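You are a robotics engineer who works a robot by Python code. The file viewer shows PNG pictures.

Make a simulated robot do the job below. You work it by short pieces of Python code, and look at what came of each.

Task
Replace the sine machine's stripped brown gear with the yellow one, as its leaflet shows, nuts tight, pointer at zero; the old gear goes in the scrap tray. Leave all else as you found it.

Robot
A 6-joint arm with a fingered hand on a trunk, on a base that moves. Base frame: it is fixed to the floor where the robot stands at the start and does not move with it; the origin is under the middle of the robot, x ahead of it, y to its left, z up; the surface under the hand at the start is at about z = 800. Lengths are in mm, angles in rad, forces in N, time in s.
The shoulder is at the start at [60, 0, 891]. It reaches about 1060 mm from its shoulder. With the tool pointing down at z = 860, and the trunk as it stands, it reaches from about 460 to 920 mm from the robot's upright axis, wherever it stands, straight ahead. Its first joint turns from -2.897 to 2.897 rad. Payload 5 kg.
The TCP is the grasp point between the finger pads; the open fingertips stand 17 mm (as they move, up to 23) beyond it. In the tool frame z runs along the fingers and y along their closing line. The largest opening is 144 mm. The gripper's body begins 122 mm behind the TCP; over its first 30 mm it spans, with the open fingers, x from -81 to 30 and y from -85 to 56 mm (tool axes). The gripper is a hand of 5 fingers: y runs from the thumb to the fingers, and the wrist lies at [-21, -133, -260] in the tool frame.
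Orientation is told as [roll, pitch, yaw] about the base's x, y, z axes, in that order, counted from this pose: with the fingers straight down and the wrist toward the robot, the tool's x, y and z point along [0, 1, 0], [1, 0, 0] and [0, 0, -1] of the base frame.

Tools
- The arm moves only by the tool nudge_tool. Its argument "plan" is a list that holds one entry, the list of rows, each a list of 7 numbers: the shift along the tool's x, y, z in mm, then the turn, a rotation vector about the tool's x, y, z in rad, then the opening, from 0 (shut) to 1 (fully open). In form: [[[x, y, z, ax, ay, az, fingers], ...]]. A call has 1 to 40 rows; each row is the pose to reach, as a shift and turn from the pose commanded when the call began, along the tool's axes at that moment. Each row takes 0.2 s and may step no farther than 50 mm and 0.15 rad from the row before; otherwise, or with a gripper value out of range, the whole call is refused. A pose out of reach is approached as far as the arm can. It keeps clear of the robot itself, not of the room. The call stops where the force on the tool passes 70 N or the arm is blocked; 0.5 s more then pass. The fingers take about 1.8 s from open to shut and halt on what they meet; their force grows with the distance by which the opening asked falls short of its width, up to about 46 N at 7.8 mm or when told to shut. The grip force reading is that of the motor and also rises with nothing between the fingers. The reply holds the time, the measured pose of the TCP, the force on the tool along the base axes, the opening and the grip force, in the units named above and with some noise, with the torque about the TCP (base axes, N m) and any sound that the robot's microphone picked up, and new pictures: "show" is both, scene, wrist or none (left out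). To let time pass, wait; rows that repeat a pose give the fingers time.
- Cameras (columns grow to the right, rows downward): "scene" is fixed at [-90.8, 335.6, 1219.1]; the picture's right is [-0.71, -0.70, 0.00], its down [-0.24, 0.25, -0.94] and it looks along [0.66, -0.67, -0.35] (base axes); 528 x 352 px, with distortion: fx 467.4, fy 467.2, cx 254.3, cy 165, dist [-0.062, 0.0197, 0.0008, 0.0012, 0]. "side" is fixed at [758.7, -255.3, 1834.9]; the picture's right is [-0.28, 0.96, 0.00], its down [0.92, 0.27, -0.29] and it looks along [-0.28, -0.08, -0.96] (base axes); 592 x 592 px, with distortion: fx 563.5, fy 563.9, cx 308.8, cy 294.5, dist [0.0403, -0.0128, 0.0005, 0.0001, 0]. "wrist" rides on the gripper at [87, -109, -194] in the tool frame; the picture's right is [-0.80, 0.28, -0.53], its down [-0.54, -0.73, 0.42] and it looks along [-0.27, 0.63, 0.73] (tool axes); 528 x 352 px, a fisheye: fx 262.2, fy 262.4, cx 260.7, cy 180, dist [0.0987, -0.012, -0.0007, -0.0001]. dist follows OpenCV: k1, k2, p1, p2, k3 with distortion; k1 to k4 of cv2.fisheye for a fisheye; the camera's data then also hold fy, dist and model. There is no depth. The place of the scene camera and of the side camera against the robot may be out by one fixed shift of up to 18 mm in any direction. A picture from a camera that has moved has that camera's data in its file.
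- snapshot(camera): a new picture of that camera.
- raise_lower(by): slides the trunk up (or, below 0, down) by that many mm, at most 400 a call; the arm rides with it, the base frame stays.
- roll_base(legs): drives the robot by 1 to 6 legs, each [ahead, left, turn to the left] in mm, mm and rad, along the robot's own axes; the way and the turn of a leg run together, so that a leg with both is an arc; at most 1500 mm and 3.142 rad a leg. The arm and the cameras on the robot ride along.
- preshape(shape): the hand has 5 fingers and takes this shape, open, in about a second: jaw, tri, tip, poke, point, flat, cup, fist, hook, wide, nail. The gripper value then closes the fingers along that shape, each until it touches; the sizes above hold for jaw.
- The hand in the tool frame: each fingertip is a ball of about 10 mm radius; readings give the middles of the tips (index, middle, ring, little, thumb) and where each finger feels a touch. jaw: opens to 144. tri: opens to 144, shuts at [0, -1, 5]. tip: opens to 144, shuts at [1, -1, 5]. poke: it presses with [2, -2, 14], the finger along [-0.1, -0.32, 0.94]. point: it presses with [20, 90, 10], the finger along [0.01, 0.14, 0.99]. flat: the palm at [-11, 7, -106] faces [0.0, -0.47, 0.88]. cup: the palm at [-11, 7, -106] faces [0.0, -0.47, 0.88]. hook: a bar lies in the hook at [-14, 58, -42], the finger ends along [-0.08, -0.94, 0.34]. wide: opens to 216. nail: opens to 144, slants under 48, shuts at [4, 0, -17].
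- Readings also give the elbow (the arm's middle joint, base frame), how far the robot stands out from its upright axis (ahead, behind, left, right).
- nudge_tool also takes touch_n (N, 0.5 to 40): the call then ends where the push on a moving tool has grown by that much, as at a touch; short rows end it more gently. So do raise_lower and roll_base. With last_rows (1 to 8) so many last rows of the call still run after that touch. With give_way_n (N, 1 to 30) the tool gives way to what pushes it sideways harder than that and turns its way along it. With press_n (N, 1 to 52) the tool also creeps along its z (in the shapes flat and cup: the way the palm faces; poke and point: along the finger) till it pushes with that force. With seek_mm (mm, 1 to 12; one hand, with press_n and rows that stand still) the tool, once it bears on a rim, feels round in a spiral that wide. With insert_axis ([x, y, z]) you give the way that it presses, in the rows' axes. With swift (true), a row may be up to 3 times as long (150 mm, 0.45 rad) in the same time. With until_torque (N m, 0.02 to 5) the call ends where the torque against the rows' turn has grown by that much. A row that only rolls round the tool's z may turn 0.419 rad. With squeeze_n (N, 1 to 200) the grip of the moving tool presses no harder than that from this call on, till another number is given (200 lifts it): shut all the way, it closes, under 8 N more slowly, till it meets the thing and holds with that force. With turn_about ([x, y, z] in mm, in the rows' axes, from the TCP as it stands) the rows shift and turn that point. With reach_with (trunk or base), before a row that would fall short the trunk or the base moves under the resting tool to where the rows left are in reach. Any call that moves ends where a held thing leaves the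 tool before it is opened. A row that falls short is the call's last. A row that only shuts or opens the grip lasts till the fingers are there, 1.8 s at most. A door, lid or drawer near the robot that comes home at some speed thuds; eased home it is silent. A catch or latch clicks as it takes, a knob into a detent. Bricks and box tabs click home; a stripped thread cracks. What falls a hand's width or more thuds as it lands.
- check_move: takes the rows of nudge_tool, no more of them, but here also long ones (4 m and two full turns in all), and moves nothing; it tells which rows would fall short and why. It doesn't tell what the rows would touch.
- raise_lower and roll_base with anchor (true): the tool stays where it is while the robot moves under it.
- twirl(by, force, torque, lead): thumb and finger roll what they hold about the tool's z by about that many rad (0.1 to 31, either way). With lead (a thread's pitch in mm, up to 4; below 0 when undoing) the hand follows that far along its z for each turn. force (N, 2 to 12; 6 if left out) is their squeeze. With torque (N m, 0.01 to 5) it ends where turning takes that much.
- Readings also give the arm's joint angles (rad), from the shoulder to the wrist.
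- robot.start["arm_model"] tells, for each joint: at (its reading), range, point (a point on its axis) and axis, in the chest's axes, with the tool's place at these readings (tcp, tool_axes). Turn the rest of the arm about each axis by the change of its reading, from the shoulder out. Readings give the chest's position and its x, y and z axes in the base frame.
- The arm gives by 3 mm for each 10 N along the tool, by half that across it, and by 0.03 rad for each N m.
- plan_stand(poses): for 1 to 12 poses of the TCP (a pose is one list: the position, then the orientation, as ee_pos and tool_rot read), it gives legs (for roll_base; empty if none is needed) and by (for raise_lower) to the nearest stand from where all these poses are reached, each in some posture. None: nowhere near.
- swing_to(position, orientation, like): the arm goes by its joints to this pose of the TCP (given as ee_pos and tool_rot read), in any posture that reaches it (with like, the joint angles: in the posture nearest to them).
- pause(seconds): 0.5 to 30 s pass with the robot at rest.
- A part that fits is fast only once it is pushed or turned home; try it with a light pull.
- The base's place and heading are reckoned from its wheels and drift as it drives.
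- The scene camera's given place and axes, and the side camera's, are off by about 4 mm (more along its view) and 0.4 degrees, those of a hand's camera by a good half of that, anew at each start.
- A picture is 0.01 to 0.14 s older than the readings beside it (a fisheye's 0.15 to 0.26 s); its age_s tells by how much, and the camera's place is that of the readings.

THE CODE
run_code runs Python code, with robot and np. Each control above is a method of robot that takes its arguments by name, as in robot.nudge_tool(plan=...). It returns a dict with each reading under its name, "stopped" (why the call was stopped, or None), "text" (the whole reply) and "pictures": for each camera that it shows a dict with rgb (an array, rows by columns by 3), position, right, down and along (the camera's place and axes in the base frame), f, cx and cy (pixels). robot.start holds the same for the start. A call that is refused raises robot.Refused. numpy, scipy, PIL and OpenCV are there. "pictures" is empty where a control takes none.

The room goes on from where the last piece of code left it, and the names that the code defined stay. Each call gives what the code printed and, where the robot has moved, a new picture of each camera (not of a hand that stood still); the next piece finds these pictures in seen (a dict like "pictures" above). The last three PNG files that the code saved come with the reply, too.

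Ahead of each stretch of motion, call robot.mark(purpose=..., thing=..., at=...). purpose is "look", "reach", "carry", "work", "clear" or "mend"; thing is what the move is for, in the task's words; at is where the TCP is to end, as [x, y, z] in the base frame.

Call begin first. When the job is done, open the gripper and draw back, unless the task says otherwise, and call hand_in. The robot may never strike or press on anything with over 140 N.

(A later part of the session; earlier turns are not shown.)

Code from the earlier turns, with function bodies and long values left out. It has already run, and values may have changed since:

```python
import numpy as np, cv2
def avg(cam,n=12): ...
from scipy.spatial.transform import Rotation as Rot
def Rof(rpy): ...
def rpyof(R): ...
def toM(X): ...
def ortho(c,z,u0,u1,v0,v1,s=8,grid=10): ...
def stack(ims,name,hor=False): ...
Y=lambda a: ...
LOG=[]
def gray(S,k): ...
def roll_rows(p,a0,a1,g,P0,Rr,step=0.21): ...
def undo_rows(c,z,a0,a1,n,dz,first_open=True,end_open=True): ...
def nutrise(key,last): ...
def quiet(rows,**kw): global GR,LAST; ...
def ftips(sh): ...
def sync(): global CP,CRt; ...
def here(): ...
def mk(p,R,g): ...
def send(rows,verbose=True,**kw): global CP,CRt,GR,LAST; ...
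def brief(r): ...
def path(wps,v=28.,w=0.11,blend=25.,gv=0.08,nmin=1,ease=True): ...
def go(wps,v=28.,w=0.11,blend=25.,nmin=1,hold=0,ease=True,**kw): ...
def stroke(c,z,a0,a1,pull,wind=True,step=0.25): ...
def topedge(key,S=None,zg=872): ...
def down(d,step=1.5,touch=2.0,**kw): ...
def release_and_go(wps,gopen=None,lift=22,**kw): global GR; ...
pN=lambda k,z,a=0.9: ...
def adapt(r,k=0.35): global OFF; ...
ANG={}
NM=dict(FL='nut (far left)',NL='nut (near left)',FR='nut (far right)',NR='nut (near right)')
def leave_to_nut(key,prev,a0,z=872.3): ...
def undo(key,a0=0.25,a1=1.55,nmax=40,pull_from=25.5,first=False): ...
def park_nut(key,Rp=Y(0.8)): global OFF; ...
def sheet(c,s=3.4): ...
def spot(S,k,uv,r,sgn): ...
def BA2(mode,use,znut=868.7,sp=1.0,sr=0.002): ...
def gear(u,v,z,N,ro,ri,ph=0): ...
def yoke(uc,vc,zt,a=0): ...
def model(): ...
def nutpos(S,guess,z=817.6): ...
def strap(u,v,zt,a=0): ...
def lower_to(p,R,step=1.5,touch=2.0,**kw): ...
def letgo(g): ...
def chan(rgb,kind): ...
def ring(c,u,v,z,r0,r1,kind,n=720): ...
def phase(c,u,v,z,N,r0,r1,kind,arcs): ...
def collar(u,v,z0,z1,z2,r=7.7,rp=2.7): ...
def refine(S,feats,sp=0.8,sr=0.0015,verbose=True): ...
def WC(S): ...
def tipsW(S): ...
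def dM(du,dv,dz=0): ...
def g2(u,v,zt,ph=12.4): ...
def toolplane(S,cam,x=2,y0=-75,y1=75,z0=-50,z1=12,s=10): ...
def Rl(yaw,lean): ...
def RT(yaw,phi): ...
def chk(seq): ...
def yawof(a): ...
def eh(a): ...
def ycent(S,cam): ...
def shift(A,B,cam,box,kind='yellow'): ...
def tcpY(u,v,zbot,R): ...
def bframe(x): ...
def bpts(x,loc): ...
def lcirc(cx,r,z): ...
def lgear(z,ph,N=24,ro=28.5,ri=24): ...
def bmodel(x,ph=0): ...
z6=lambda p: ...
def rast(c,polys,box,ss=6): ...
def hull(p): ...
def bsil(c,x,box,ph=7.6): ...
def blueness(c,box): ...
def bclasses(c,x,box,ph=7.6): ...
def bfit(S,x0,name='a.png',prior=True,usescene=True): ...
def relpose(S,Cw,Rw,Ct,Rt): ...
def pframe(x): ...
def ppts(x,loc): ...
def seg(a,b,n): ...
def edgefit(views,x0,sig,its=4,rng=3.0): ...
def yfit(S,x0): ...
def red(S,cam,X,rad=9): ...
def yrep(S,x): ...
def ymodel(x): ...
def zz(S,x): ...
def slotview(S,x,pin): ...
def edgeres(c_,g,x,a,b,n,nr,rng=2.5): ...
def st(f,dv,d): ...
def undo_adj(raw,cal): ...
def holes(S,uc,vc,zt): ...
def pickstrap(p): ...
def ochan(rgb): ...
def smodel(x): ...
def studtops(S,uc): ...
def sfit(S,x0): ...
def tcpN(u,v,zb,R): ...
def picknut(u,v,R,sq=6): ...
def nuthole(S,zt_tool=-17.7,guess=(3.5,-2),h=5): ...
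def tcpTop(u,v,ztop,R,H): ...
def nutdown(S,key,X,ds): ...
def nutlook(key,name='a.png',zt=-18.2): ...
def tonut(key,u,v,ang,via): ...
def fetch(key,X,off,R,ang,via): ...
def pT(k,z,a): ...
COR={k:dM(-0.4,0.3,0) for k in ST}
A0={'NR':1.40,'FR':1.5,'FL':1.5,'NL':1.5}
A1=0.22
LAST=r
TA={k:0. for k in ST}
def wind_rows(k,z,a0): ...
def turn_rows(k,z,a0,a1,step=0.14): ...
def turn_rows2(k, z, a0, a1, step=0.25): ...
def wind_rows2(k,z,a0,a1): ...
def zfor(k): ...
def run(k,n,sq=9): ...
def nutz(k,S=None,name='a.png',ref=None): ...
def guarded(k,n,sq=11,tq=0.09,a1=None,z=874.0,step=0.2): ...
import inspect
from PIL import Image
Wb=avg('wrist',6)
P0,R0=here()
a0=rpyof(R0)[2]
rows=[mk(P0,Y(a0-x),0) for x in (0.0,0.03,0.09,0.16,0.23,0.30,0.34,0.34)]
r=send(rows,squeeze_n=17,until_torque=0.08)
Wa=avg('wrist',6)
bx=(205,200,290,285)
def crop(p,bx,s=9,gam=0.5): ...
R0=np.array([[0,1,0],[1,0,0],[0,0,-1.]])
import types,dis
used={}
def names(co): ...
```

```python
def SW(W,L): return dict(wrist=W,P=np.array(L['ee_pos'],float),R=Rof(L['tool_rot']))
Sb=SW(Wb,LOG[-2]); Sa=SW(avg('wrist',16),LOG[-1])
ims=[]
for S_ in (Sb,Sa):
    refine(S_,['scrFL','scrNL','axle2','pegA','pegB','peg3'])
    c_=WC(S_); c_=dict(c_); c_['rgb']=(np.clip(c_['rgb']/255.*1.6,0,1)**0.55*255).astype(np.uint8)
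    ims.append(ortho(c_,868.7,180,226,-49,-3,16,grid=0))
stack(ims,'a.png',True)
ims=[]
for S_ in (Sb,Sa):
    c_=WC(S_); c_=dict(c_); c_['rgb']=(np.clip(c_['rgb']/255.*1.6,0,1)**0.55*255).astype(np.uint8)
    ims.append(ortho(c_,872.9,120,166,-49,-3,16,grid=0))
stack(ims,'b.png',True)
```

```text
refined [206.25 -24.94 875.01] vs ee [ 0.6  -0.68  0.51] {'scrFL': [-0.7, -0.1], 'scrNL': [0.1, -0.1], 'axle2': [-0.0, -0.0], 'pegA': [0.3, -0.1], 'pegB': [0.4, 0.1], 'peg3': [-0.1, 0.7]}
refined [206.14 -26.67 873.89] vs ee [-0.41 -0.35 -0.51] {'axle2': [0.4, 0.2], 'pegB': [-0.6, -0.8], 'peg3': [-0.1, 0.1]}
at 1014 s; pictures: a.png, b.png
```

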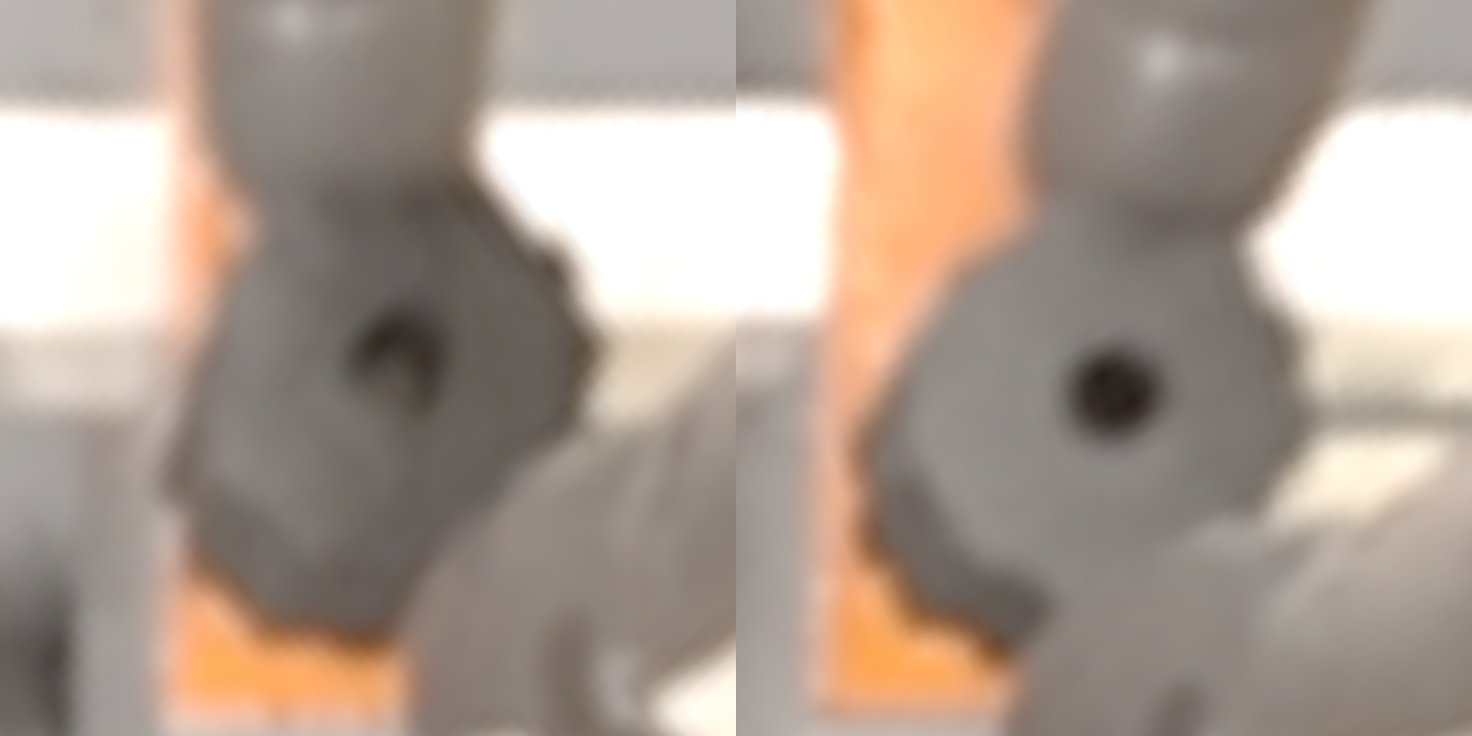

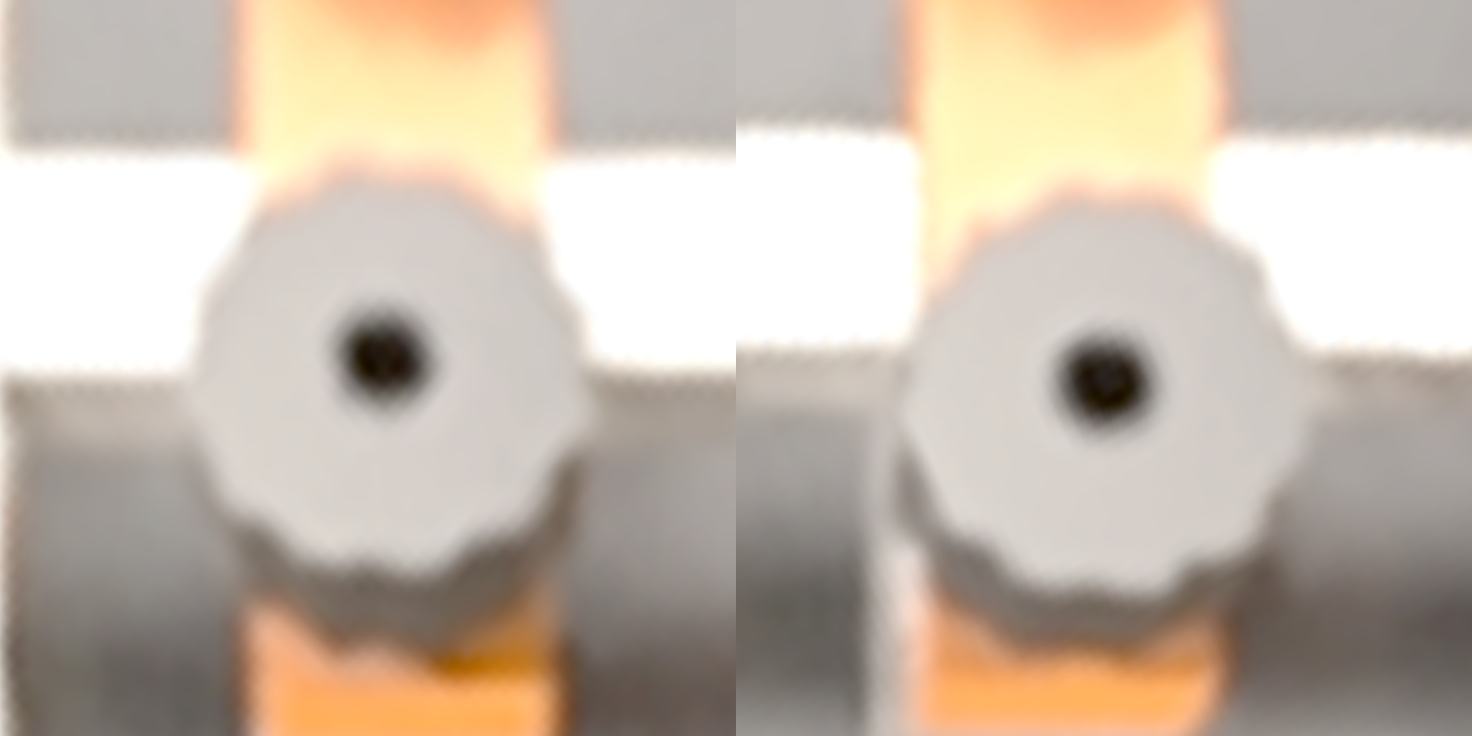

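```python
print(ANG)
out=[]
for i,L in enumerate(LOG):
    m=toM(L['ee_pos'])
    if L['clock']<420 and 130<m[0]<215 and m[2]<885:
        out.append('%d t%.0f u%.0f v%.0f z%.1f yaw%.2f Tz%.2f g%.1f w%.1f %s'%(i,L['clock'],m[0],m[1],m[2],L['tool_rot'][2],L['wrist_torque'][2],L['gripper_force'],L['width'],(L['stopped'] or '')[:70]))
print(len(out)); print('\n'.join(out[:110]))
```

```text
{'NL': 28.250000000000004, 'FR': 27.300000000000008, 'NR': 28.60000000000001}
70
5 t14 u144 v27 z871.9 yaw0.79 Tz0.02 g0.1 w37.3 
6 t16 u143 v27 z872.3 yaw0.79 Tz-0.02 g6.1 w21.3 
7 t87 u141 v29 z871.0 yaw1.34 Tz0.01 g0.1 w27.9 
8 t91 u143 v26 z872.7 yaw1.55 Tz-0.02 g8.0 w24.8 
9 t96 u142 v27 z874.3 yaw1.55 Tz-0.03 g8.1 w21.5 
10 t101 u142 v27 z876.9 yaw1.55 Tz-0.06 g7.9 w20.3 
11 t107 u144 v27 z875.4 yaw1.55 Tz0.00 g7.6 w22.1 
12 t112 u141 v28 z877.7 yaw1.55 Tz-0.04 g7.5 w19.2 
13 t118 u142 v26 z876.4 yaw1.55 Tz-0.05 g7.9 w21.1 
14 t123 u141 v27 z877.3 yaw1.55 Tz-0.06 g7.7 w17.6 
15 t129 u141 v26 z877.2 yaw1.55 Tz-0.03 g8.2 w20.2 
16 t134 u142 v25 z876.1 yaw1.55 Tz-0.03 g7.7 w20.0 
17 t140 u142 v25 z876.0 yaw1.55 Tz-0.02 g7.6 w18.1 
18 t145 u143 v25 z876.3 yaw1.55 Tz0.00 g7.9 w22.0 
19 t150 u142 v26 z878.1 yaw1.55 Tz-0.01 g7.7 w21.6 
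20 t156 u142 v26 z877.6 yaw1.55 Tz-0.02 g7.6 w19.7 
21 t162 u142 v26 z877.6 yaw1.55 Tz-0.02 g8.2 w18.5 
22 t168 u142 v26 z877.9 yaw1.55 Tz-0.01 g8.0 w22.2 
23 t173 u142 v26 z878.5 yaw1.55 Tz-0.01 g7.9 w16.4 
24 t179 u142 v26 z879.9 yaw1.55 Tz-0.01 g8.1 w20.8 
28 t190 u142 v-25 z874.1 yaw0.62 Tz0.00 g0.1 w33.3 
29 t192 u142 v-25 z874.2 yaw0.62 Tz-0.02 g14.0 w17.8 
30 t193 u142 v-25 z874.0 yaw0.69 Tz-0.03 g13.7 w17.8 
31 t193 u142 v-24 z874.5 yaw0.78 Tz0.01 g14.3 w17.6 
32 t194 u142 v-24 z874.6 yaw0.86 Tz-0.05 g13.9 w17.3 
33 t194 u142 v-24 z874.7 yaw0.93 Tz-0.02 g13.7 w17.2 
34 t196 u142 v-24 z874.5 yaw1.55 Tz-0.03 g9.3 w18.6 
35 t201 u143 v-26 z873.9 yaw1.54 Tz-0.01 g9.5 w20.9 
36 t205 u143 v-24 z872.4 yaw1.55 Tz-0.02 g9.1 w19.0 
37 t210 u142 v-25 z872.8 yaw1.55 Tz-0.04 g8.5 w19.8 
38 t215 u142 v-25 z873.0 yaw1.54 Tz-0.02 g8.8 w21.1 
39 t219 u141 v-25 z873.9 yaw1.55 Tz0.00 g8.6 w18.2 
40 t224 u141 v-25 z873.4 yaw1.54 Tz-0.08 g4.7 w21.6 
41 t229 u144 v-24 z875.1 yaw1.54 Tz-0.04 g8.8 w20.6 
42 t234 u143 v-25 z874.7 yaw1.55 Tz0.01 g7.6 w21.6 
43 t238 u143 v-25 z874.4 yaw1.55 Tz-0.04 g9.4 w21.0 
44 t243 u140 v-26 z874.7 yaw1.55 Tz-0.05 g8.9 w18.6 
45 t248 u143 v-24 z874.3 yaw1.55 Tz-0.02 g9.2 w18.4 
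46 t253 u143 v-24 z874.8 yaw1.55 Tz-0.01 g9.2 w21.9 
47 t257 u142 v-25 z875.0 yaw1.55 Tz-0.03 g8.9 w18.9 
48 t262 u142 v-25 z874.9 yaw1.55 Tz0.01 g9.6 w17.9 
49 t267 u142 v-24 z874.4 yaw1.55 Tz-0.02 g9.4 w22.4 
50 t272 u143 v-26 z876.1 yaw1.55 Tz-0.06 g8.7 w21.1 
51 t277 u142 v-26 z876.0 yaw1.55 Tz-0.01 g9.2 w18.7 
52 t284 u142 v-25 z874.7 yaw1.54 Tz0.02 g8.0 w16.9 
53 t289 u141 v-24 z876.3 yaw1.54 Tz-0.04 g8.7 w18.9 
54 t295 u142 v-24 z874.6 yaw1.54 Tz-0.04 g8.4 w19.5 
55 t300 u141 v-24 z877.2 yaw1.55 Tz-0.04 g8.6 w21.1 
56 t306 u141 v-25 z875.9 yaw1.55 Tz-0.08 g9.3 w21.2 
57 t312 u142 v-25 z877.6 yaw1.55 Tz-0.03 g8.9 w19.5 
58 t318 u142 v-25 z877.6 yaw1.55 Tz-0.03 g8.7 w21.2 
59 t324 u143 v-24 z879.0 yaw1.55 Tz0.02 g9.1 w20.8 
63 t334 u204 v27 z872.9 yaw0.25 Tz0.04 g0.1 w32.4 
64 t336 u202 v26 z874.1 yaw1.55 Tz-0.01 g12.9 w19.8 
65 t341 u202 v26 z874.6 yaw1.55 Tz-0.02 g8.7 w15.9 
66 t346 u202 v26 z874.1 yaw1.55 Tz0.00 g8.9 w18.6 
67 t352 u203 v27 z874.3 yaw1.55 Tz-0.02 g9.0 w19.3 
68 t356 u202 v27 z874.4 yaw1.55 Tz-0.03 g9.0 w19.3 
69 t361 u202 v27 z874.7 yaw1.54 Tz-0.03 g8.8 w20.0 
70 t367 u203 v26 z874.8 yaw1.55 Tz-0.01 g8.8 w18.4 
71 t372 u203 v27 z874.3 yaw1.54 Tz-0.03 g8.9 w19.3 
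72 t377 u202 v28 z873.6 yaw1.54 Tz-0.01 g9.1 w17.8 
73 t382 u202 v27 z874.1 yaw1.54 Tz0.01 g8.6 w19.2 
74 t387 u203 v27 z874.0 yaw1.55 Tz0.00 g9.0 w18.7 
75 t392 u204 v26 z873.7 yaw1.55 Tz-0.05 g8.7 w22.8 
76 t397 u202 v27 z874.1 yaw1.55 Tz-0.04 g9.0 w22.0 
77 t402 u202 v27 z874.6 yaw1.55 Tz-0.01 g9.0 w21.3 
78 t407 u202 v27 z874.6 yaw1.55 Tz-0.04 g9.1 w18.8 
79 t412 u204 v27 z874.3 yaw1.55 Tz-0.03 g8.8 w22.5 
80 t418 u202 v25 z875.5 yaw1.55 Tz-0.01 g9.5 w19.9
at 1014 s; pictures: none, as the robot has not moved
```

```python
def tonext(k,zt=895.):
    Pa,Ra=here(); ya=rpyof(Ra)[2]; z=zfor(k); pe=pT(k,z,(A0[k]+A1)/2)
    up=np.array([Pa[0],Pa[1],zt]); ov=np.array([pe[0],pe[1],zt])
    robot.mark(purpose='reach',thing=NM[k],at=pe.tolist())
    rows_=[mk(Pa,Ra,0.225)]+path([(up,Y(ya+0.12),0.25,12),(ov,Y(A0[k]-0.03),0.26),(pe,Y(A0[k]),0.26,9)],28.,0.14,8.)
    return rows_,pe
COR['FR']=np.array([0.1,0.15,0]); 
rows_,pe=tonext('FR'); print(len(rows_)); Pa,Ra=here()
for x in rows_: print(toM(Pa+Ra@np.array(x[:3])).round(1),round(rpyof(Ra@Rot.from_rotvec(x[3:6]).as_matrix())[2],2),round(x[6],3))
```

```text
19
[205.  -24.7 874. ] -0.11 0.225
[205.  -24.7 876.3] -0.1 0.027
[205.  -24.7 881.2] -0.07 0.086
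[205.  -24.6 887.7] -0.04 0.164
[205.  -23.4 892.6] 0.0 0.242
[204.9 -20.2 894.9] 0.13 0.251
[204.7 -15.5 895. ] 0.26 0.252
[204.5 -10.7 895. ] 0.4 0.253
[204.4  -5.9 895. ] 0.54 0.254
[204.2  -1.1 895. ] 0.67 0.255
[204.    3.7 895. ] 0.81 0.255
[203.9   8.5 895. ] 0.95 0.256
[203.7  13.3 895. ] 1.08 0.257
[203.5  18.2 895. ] 1.22 0.258
[203.3  23.  895. ] 1.36 0.259
[203.2  26.3 892.3] 1.47 0.26
[203.2  27.  884.8] 1.49 0.26
[203.2  27.  878.3] 1.5 0.26
[203.2  27.  875.2] 1.5 0.26
at 1014 s; pictures: none, as the robot has not moved
```

```python
def tonext(k,zt=895.):
    Pa,Ra=here(); ya=rpyof(Ra)[2]; z=zfor(k); pe=pT(k,z,(A0[k]+A1)/2)
    up=np.array([Pa[0],Pa[1],zt]); ov=np.array([pe[0],pe[1],zt])
    robot.mark(purpose='reach',thing=NM[k],at=pe.tolist())
    rr=path([(up,Y(ya+0.12),0.25,10),(ov,Y(A0[k]-0.03),0.26),(pe,Y(A0[k]),0.26,8)],28.,0.14,8.)
    rr=[list(x[:6])+[max(x[6],0.225)] for x in rr]
    return send([mk(Pa,Ra,0.225)]+rr,squeeze_n=9),pe
r,pe=tonext('FR')
if not r['stopped'] and np.linalg.norm(r['contact_force'])<3:
    k='FR'; robot.mark(purpose='work',thing=NM[k],at=pe.tolist())
    r=send([mk(pe,Y(A0[k]),0)]+turn_rows2(k,zfor(k),A0[k],A1),squeeze_n=9); TA[k]+=A0[k]-A1
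    if not r['stopped']: run(k,4)
```

```text
t1019.6 M[203.6, 27.7, 875.7] rpy[-0.003, -0.001, 1.502] off[0.6, 0.1, 0.6] F[-0.5, -0.9, -0.2] T[0.02, 0.0, 0.01] w34.9 g0.1   
t1022.5 M[204.2, 27.7, 874.4] rpy[0.002, 0.003, 0.22] off[0.6, -0.5, -0.7] F[-0.4, -3.4, 0.3] T[0.01, 0.01, 0.02] w18.6 g9.1 [[2.1, 11.7, 5.7], [2.2, -14.0, 3.7]]  
2.6 t1028 F[ 2.8 -1.1 -0.3] T[-0.02, 0.01, 0.02] w17.5 g8.8  [[2.2, 11.5, 6.1], [0.3, -14.6, 4.4]]
3.8 t1033 F[ 2.8 -1.1 -0.6] T[0.0, -0.01, 0.02] w22.3 g8.8  [[0.3, 12.1, 4.8], [-0.3, -13.0, 3.8]]
5.1 t1038 F[ 3.5 -4.  -0.5] T[0.03, -0.01, 0.03] w21.2 g9.1  [[0.5, 12.5, 5.5], [-0.9, -13.2, 3.9]]
6.4 t1045 F[ 2.7 -2.1 -0.4] T[-0.04, 0.0, 0.03] w21.1 g9.0  [[2.1, 12.3, 4.9], [0.9, -12.5, 4.2]]
at 1045 s; pictures: scene, wrist, side
```

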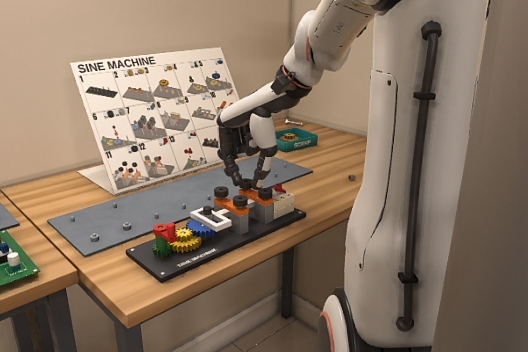

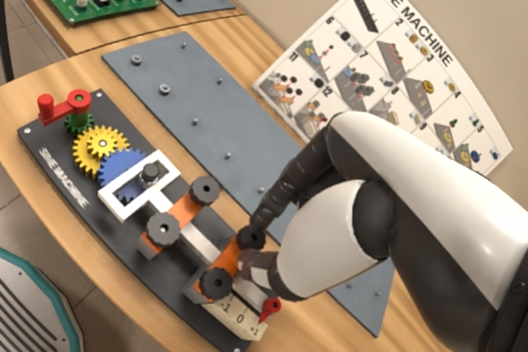

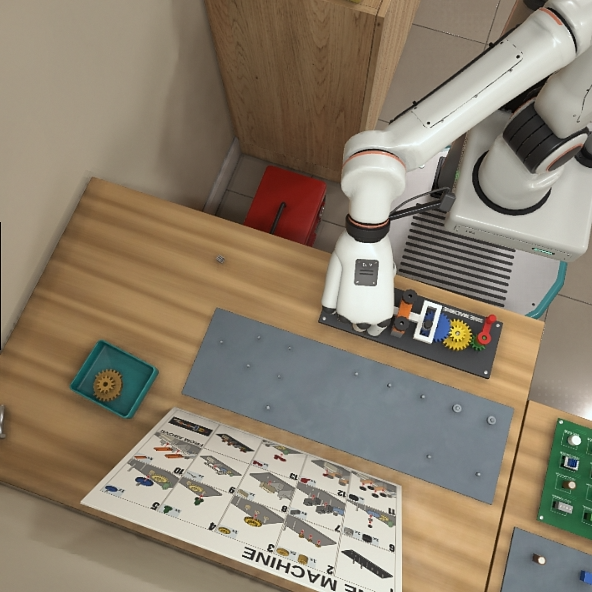

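```python
COR['FR']=np.array([-0.05,-0.05,0])
run('FR',13); nutz('FR');
```

```text
7.7 t1050 F[ 2.2 -2.2 -0.1] T[-0.05, 0.05, 0.01] w21.2 g9.1  [[0.7, 13.2, 5.1], [0.1, -13.7, 3.5]]
9.0 t1055 F[ 1.8 -2.  -0.2] T[-0.02, 0.04, 0.03] w18.9 g8.8  [[0.8, 11.9, 6.2], [0.0, -13.0, 4.4]]
10.2 t1060 F[ 1.9 -1.5  0.4] T[-0.04, 0.02, 0.02] w21.1 g9.1  [[1.7, 10.6, 6.3], [1.0, -14.3, 3.7]]
11.5 t1066 F[ 4.  -0.4  0.7] T[-0.02, 0.01, 0.06] w19.3 g8.9  [[3.3, 12.6, 5.3], [1.0, -13.7, 4.4]]
12.8 t1071 F[ 0.9 -1.8  0.1] T[0.01, -0.02, 0.03] w21.9 g8.7  [[-0.1, 12.1, 6.4], [-0.5, -12.9, 3.8]]
14.1 t1076 F[ 1.7 -1.9  0.5] T[-0.02, 0.04, 0.01] w22.5 g9.0  [[0.6, 11.3, 5.2], [-1.1, -13.7, 4.0]]
15.4 t1082 F[ 2.3 -2.4  0.1] T[-0.03, 0.01, 0.02] w21.5 g9.0  [[1.9, 12.4, 4.9], [2.5, -13.7, 4.3]]
16.6 t1087 F[ 2.2 -1.5 -0.5] T[-0.01, 0.03, 0.02] w22.6 g8.8  [[1.0, 12.5, 4.8], [-0.3, -13.5, 4.1]]
17.9 t1093 F[ 1.7 -1.   0.9] T[0.0, 0.05, 0.03] w21.5 g9.2  [[-0.4, 11.3, 5.5], [-1.0, -13.0, 4.9]]
19.2 t1098 F[ 1.7 -1.7 -0.3] T[-0.02, -0.01, 0.03] w17.3 g8.8  [[2.6, 12.1, 5.8], [-0.5, -13.4, 5.1]]
20.5 t1103 F[3.1 0.9 0.5] T[-0.05, -0.03, 0.04] w19.8 g8.6  [[1.5, 11.9, 5.4], [1.6, -13.4, 4.1]]
21.8 t1108 F[ 0.4 -0.9 -0.5] T[0.01, -0.03, 0.04] w19.5 g8.9  [[-0.3, 11.8, 6.0], [-0.6, -13.9, 3.7]]
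23.0 t1114 F[ 1.7 -3.   0.1] T[-0.01, 0.0, 0.04] w21.4 g9.2  [[0.8, 12.6, 4.9], [-1.1, -12.0, 3.7]]
at 1114 s; pictures: scene, wrist, side, a.png
```

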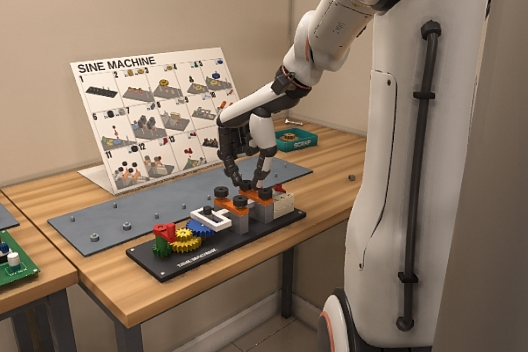

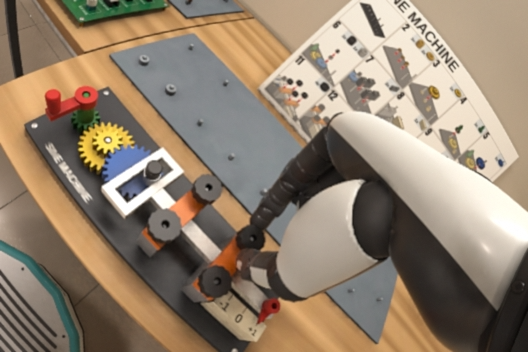

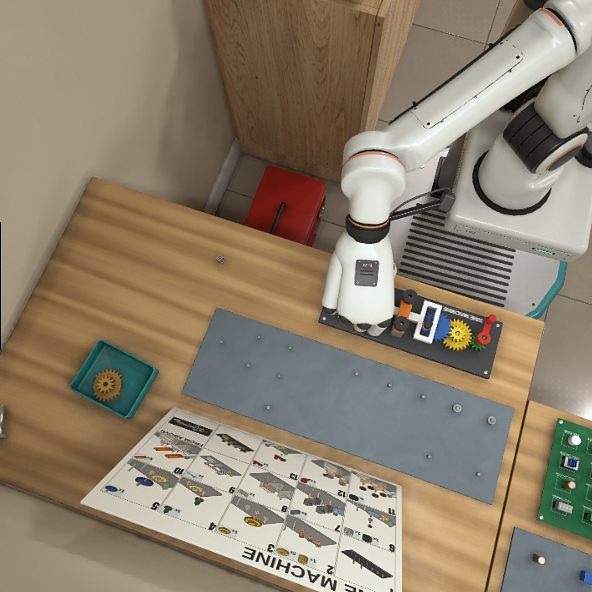

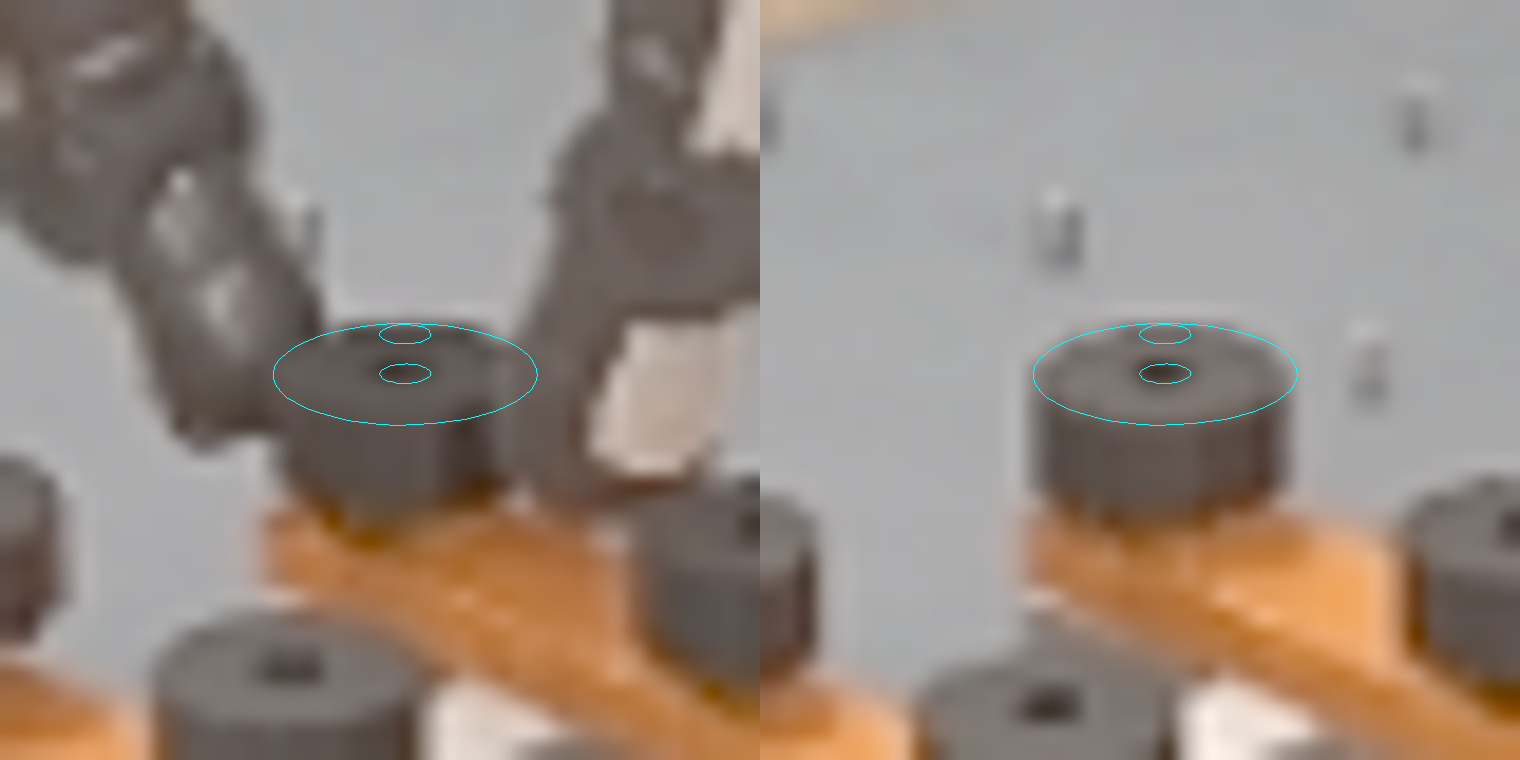

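```python
def snug(k,n=7):
    for i in range(n):
        r_=guarded(k,1,sq=16,tq=0.17)
        if r_ is not None or LAST['wrist_torque'][2]>=0.14: return True
    return False
print(snug('FR')); nutz('FR'); print(LAST.get('sound'),LAST['text'][-200:])
```

```text
24.3 t1119 yaw0.22 F[ 2.4 -2.2 -0.7] T0 -0.04 T[0.04, 0.01, 0.04] w22.4 g15.8  [[2.3, 11.6, 4.7], [-0.4, -12.5, 3.9]]
25.6 t1125 yaw0.23 F[ 3.8 -0.1  0.6] T0 0.03 T[0.03, -0.03, 0.01] w19.8 g16.1  [[1.8, 11.9, 4.8], [1.3, -12.9, 4.5]]
26.9 t1131 yaw0.22 F[ 2.8 -1.6 -1.5] T0 0.02 T[0.01, -0.02, 0.04] w20.5 g16.2  [[-0.4, 12.7, 4.5], [-0.5, -13.2, 4.3]]
28.2 t1138 yaw0.21 F[-0.8 -3.2  0.2] T0 -0.04 T[0.02, -0.01, 0.06] w21.2 g15.8  [[-0.4, 11.9, 5.0], [-0.9, -12.6, 3.3]]
29.4 t1144 yaw0.23 F[4.  1.  0.8] T0 -0.07 T[0.0, -0.01, 0.22] w18.9 g16.4 stopped in row 8: the torque grew by the amount asked; the commanded pose is now the measured one [[0.4, 12.4, 6.2], [-0.2, -13.6, 4.2]]
True
None 1.2, -0.3, 891.6]
chest axes: [[1.0, 0.0001, -0.0006], [-0.0001, 1.0, 0.0005], [0.0006, -0.0005, 1.0]]
stopped in row 8: the torque grew by the amount asked; the commanded pose is now the measured one
at 1144 s; pictures: scene, wrist, side, a.png
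```

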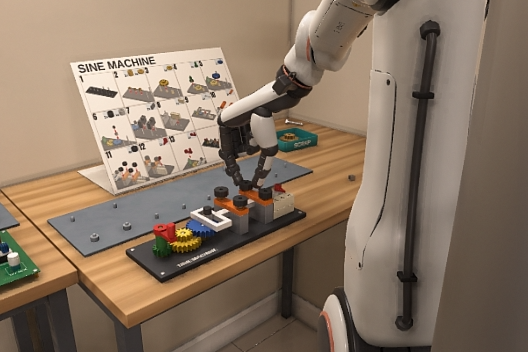

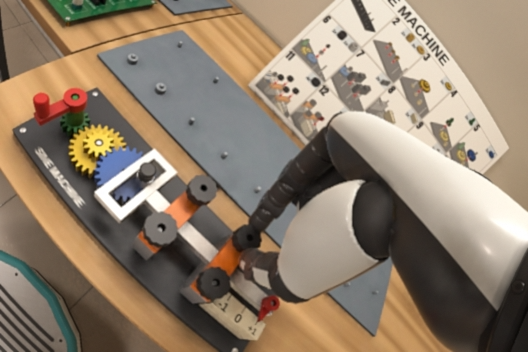

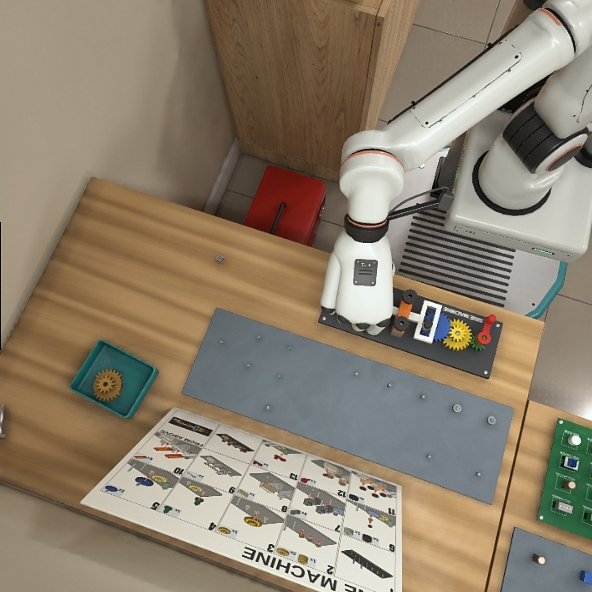

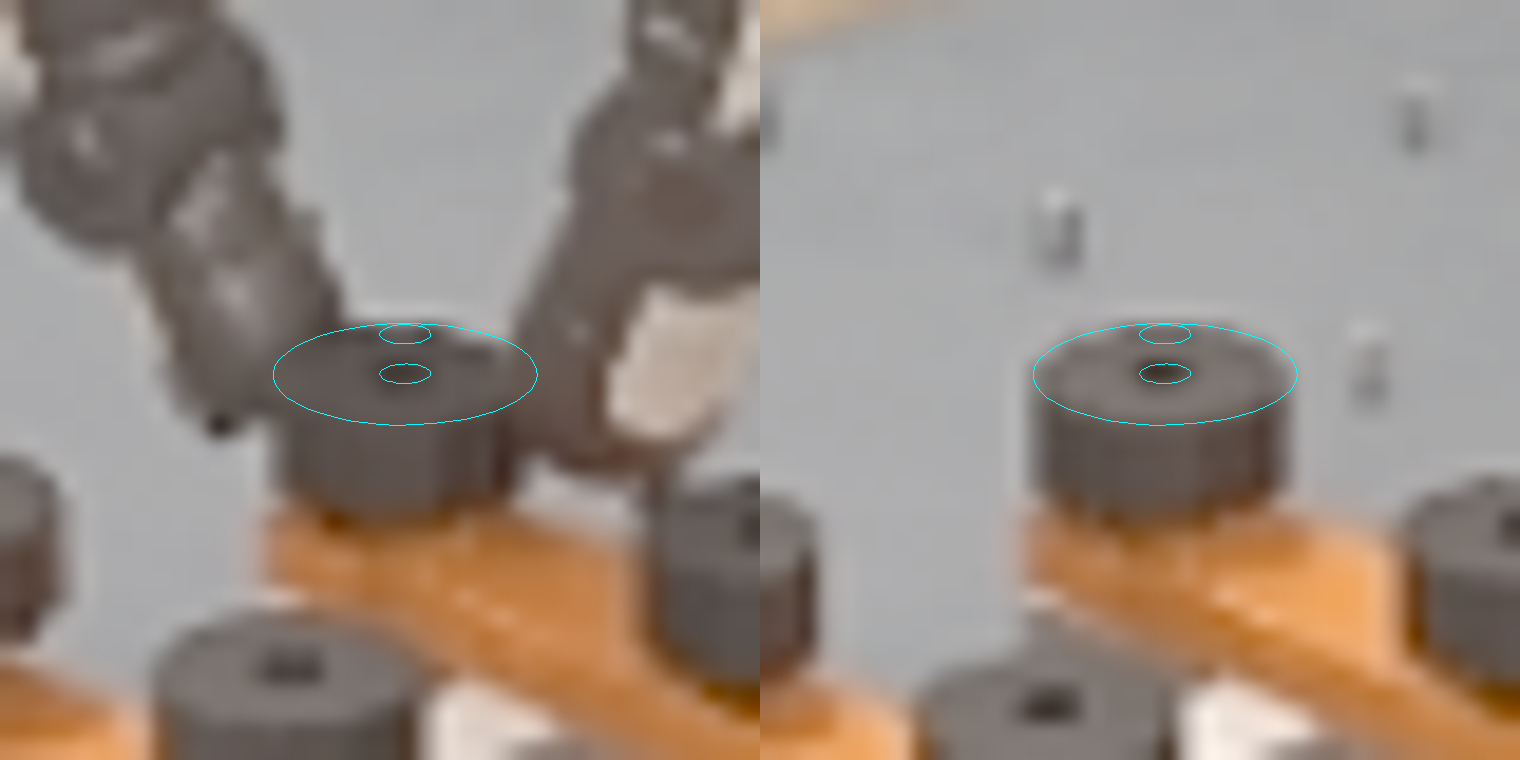

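```python
k='FL'; COR[k]=np.array([0.05,0.05,0])
r,pe=tonext(k)
if not r['stopped'] and np.linalg.norm(r['contact_force'])<3:
    robot.mark(purpose='work',thing=NM[k],at=pe.tolist())
    r=send([mk(pe,Y(A0[k]),0)]+turn_rows2(k,zfor(k),A0[k],A1),squeeze_n=9); TA[k]+=A0[k]-A1
    if not r['stopped']: run(k,4)
```

```text
t1148.5 M[143.6, 26.6, 875.1] rpy[0.0, -0.002, 1.5] off[-0.6, 0.2, 0.0] F[-0.7, -1.2, 0.5] T[0.04, -0.02, 0.0] w34.4 g0.1   
t1151.4 M[143.6, 26.7, 874.7] rpy[-0.001, 0.002, 0.216] off[-0.5, 0.2, -0.4] F[-2.0, 0.4, 0.0] T[0.03, 0.01, 0.02] w20.3 g9.2 [[1.1, 11.5, 6.1], [0.4, -13.4, 4.3]]  
2.6 t1157 F[ 1.4 -1.1  0.4] T[-0.02, 0.01, 0.06] w22.8 g8.6  [[2.2, 11.9, 5.0], [0.8, -12.8, 3.3]]
3.8 t1162 F[ 3.1 -1.1  0.1] T[-0.05, 0.04, 0.04] w22.2 g9.1  [[2.7, 12.5, 5.1], [1.6, -12.9, 4.2]]
5.1 t1167 F[ 2.  -1.9  0.9] T[0.03, -0.03, 0.01] w23.2 g8.6  [[0.3, 12.0, 4.7], [1.3, -13.1, 3.9]]
6.4 t1172 F[ 2.1 -1.8  0.7] T[-0.05, 0.03, 0.02] w23.5 g9.0  [[0.9, 12.0, 4.5], [-0.7, -13.5, 3.7]]
at 1172 s; pictures: scene, wrist, side
```

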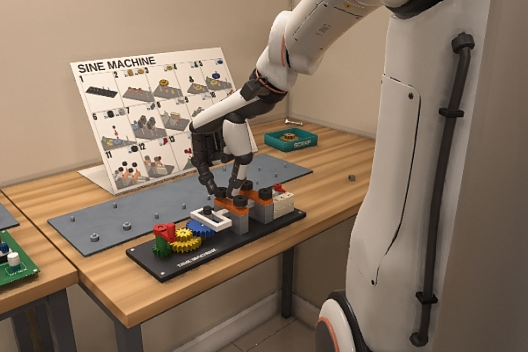

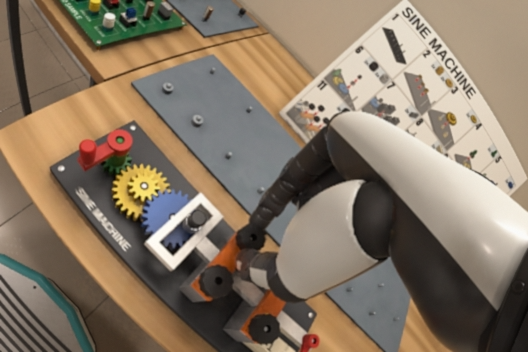

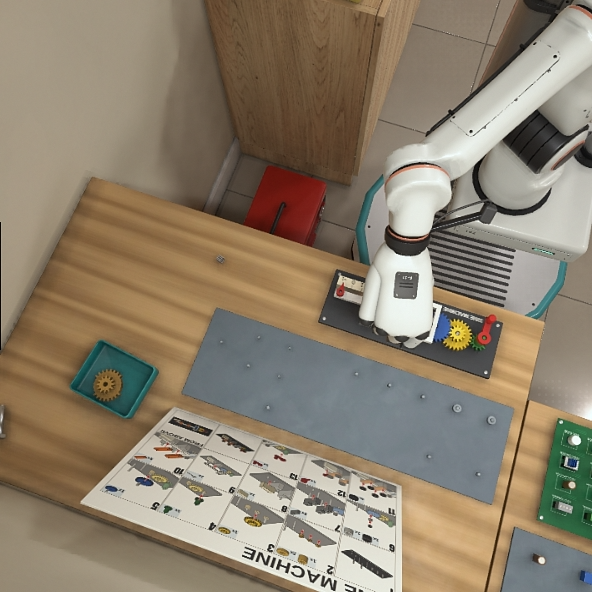

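```python
COR['FL']=np.array([-0.05,-0.05,0])
run('FL',14); nutz('FL');
```

```text
7.7 t1177 F[ 2.3 -2.5  0. ] T[-0.01, -0.01, 0.04] w23.0 g9.3  [[1.7, 12.2, 4.9], [0.8, -13.6, 4.3]]
9.0 t1182 F[ 2.2 -1.8  0.3] T[0.0, 0.03, 0.03] w24.0 g9.3  [[3.2, 12.7, 4.8], [1.4, -13.6, 4.3]]
10.2 t1187 F[ 1.3 -1.8 -0.4] T[0.02, -0.02, 0.03] w21.3 g8.7  [[-0.3, 12.5, 4.9], [1.2, -12.8, 4.5]]
11.5 t1192 F[ 2.3 -0.7 -0.5] T[-0.03, 0.04, 0.02] w19.1 g5.6  [[0.8, 12.0, 6.0], [-0.5, -13.4, 3.8]]
12.8 t1197 F[ 2.5 -0.9  0.3] T[-0.01, 0.01, 0.04] w18.1 g9.6  [[1.8, 11.9, 5.1], [2.0, -14.6, 3.9]]
14.1 t1203 F[ 4.1 -3.  -0.2] T[-0.02, -0.03, 0.03] w19.6 g8.8  [[2.2, 12.7, 5.5], [1.0, -11.3, 4.2]]
15.4 t1208 F[ 1.4 -2.9 -0.2] T[-0.02, 0.03, -0.01] w21.0 g8.8  [[1.7, 11.8, 5.2], [-0.2, -13.4, 3.4]]
16.6 t1213 F[ 0.7 -3.2 -0.1] T[-0.01, -0.02, 0.03] w21.8 g8.9  [[0.8, 12.0, 4.5], [-0.7, -13.1, 4.2]]
17.9 t1218 F[ 2.4 -1.3 -0.3] T[0.0, -0.05, 0.04] w21.0 g9.0  [[2.0, 11.5, 5.9], [2.4, -12.9, 3.7]]
19.2 t1224 F[2.3 0.3 0.8] T[-0.04, 0.03, -0.01] w18.9 g8.8  [[2.4, 12.3, 5.5], [0.8, -13.0, 4.1]]
20.5 t1229 F[ 0.5 -1.9  0.9] T[0.01, 0.01, 0.03] w17.7 g9.0  [[0.6, 12.1, 6.8], [-0.6, -12.7, 4.4]]
21.8 t1234 F[-0.8 -1.4  0. ] T[-0.01, -0.02, 0.06] w21.7 g4.9  [[0.3, 11.4, 5.6], [-0.2, -13.6, 3.7]]
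23.0 t1240 F[ 3.8  0.3 -0.8] T[-0.01, -0.06, 0.01] w19.3 g8.9  [[2.3, 12.1, 5.6], [1.3, -13.5, 3.8]]
24.3 t1245 F[0.4 1.  0.4] T[0.0, -0.03, -0.01] w16.7 g8.8  [[0.0, 12.4, 5.8], [0.3, -12.7, 4.2]]
at 1245 s; pictures: scene, wrist, side, a.png
```

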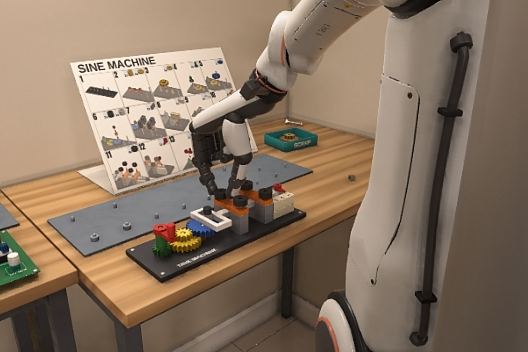

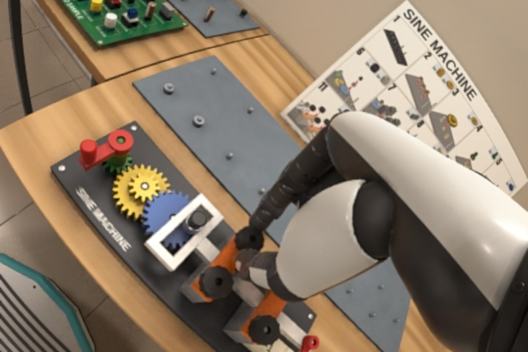

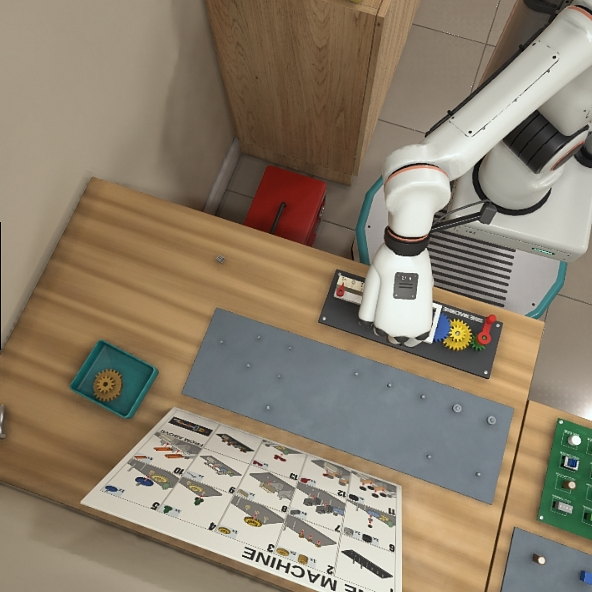

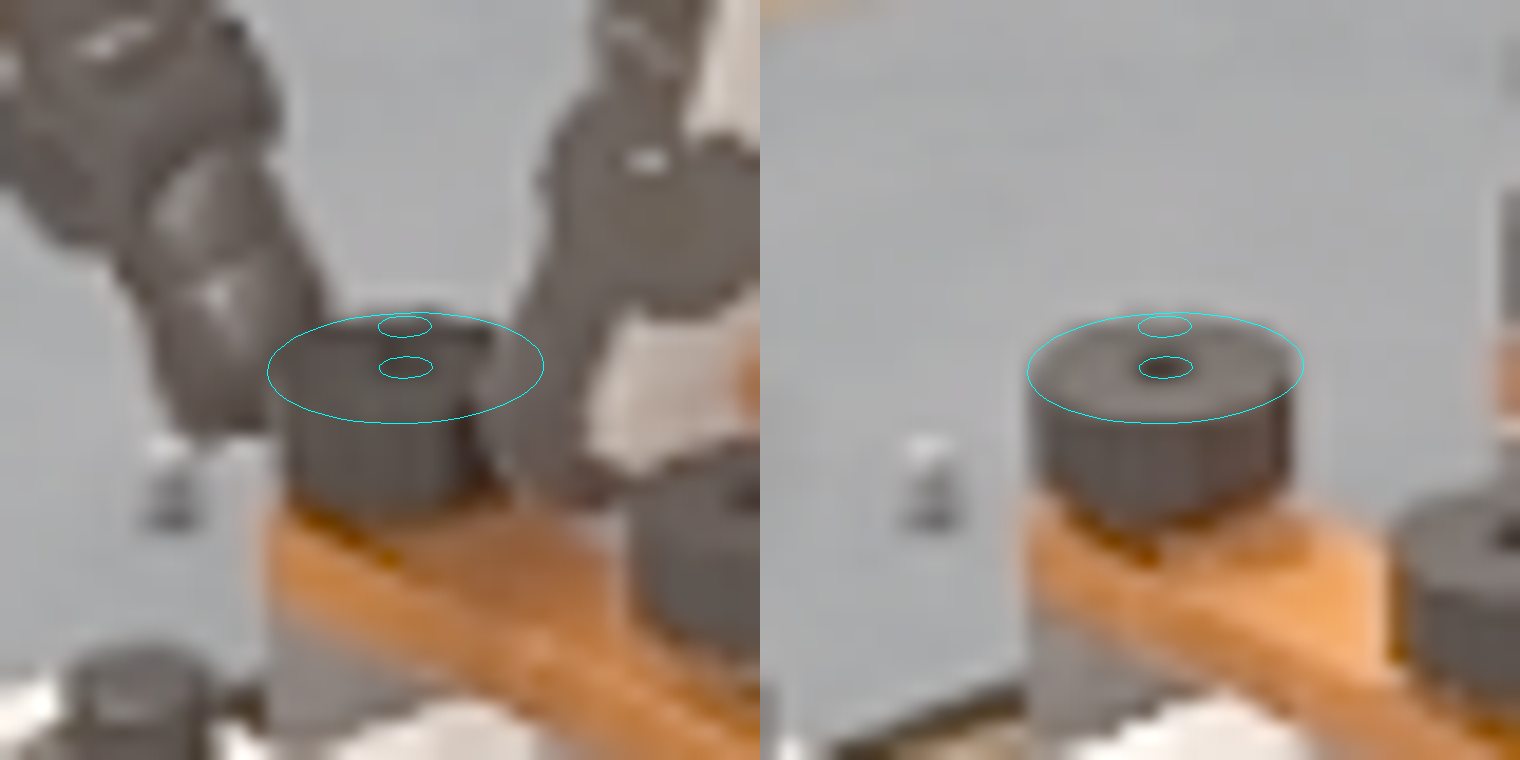

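```python
print(snug('FL',6)); nutz('FL'); print(LAST.get('sound'),LAST['text'][-120:])
```

```text
25.6 t1251 yaw0.22 F[ 1.3 -3.5 -0.4] T0 -0.04 T[0.03, 0.04, 0.05] w20.7 g16.1  [[1.0, 11.7, 4.6], [-1.2, -12.0, 4.1]]
26.9 t1257 yaw0.22 F[ 2.3 -0.1 -0.9] T0 -0.03 T[-0.05, -0.02, 0.03] w22.1 g15.4  [[2.9, 11.8, 4.8], [0.9, -13.3, 3.7]]
28.2 t1263 yaw0.22 F[2.3 0.1 0.5] T0 0.04 T[0.0, 0.01, 0.08] w21.6 g15.7  [[1.7, 11.7, 4.6], [0.4, -13.5, 4.1]]
29.4 t1268 yaw0.22 F[ 5.4  3.6 -0.3] T0 0.00 T[-0.06, -0.01, 0.08] w19.5 g15.9  [[2.0, 11.4, 5.1], [-0.9, -12.3, 5.3]]
30.7 t1276 yaw0.23 F[12.1  3.4  0.1] T0 0.01 T[-0.02, 0.02, 0.08] w17.0 g15.9 stopped in row 8: the torque grew by the amount asked; the commanded pose is now the measured one [[6.2, 10.6, 5.4], [4.2, -10.5, 5.2]]
True
None 0.0006, -0.0009, 1.0]]
stopped in row 8: the torque grew by the amount asked; the commanded pose is now the measured one
at 1276 s; pictures: scene, wrist, side, a.png
```

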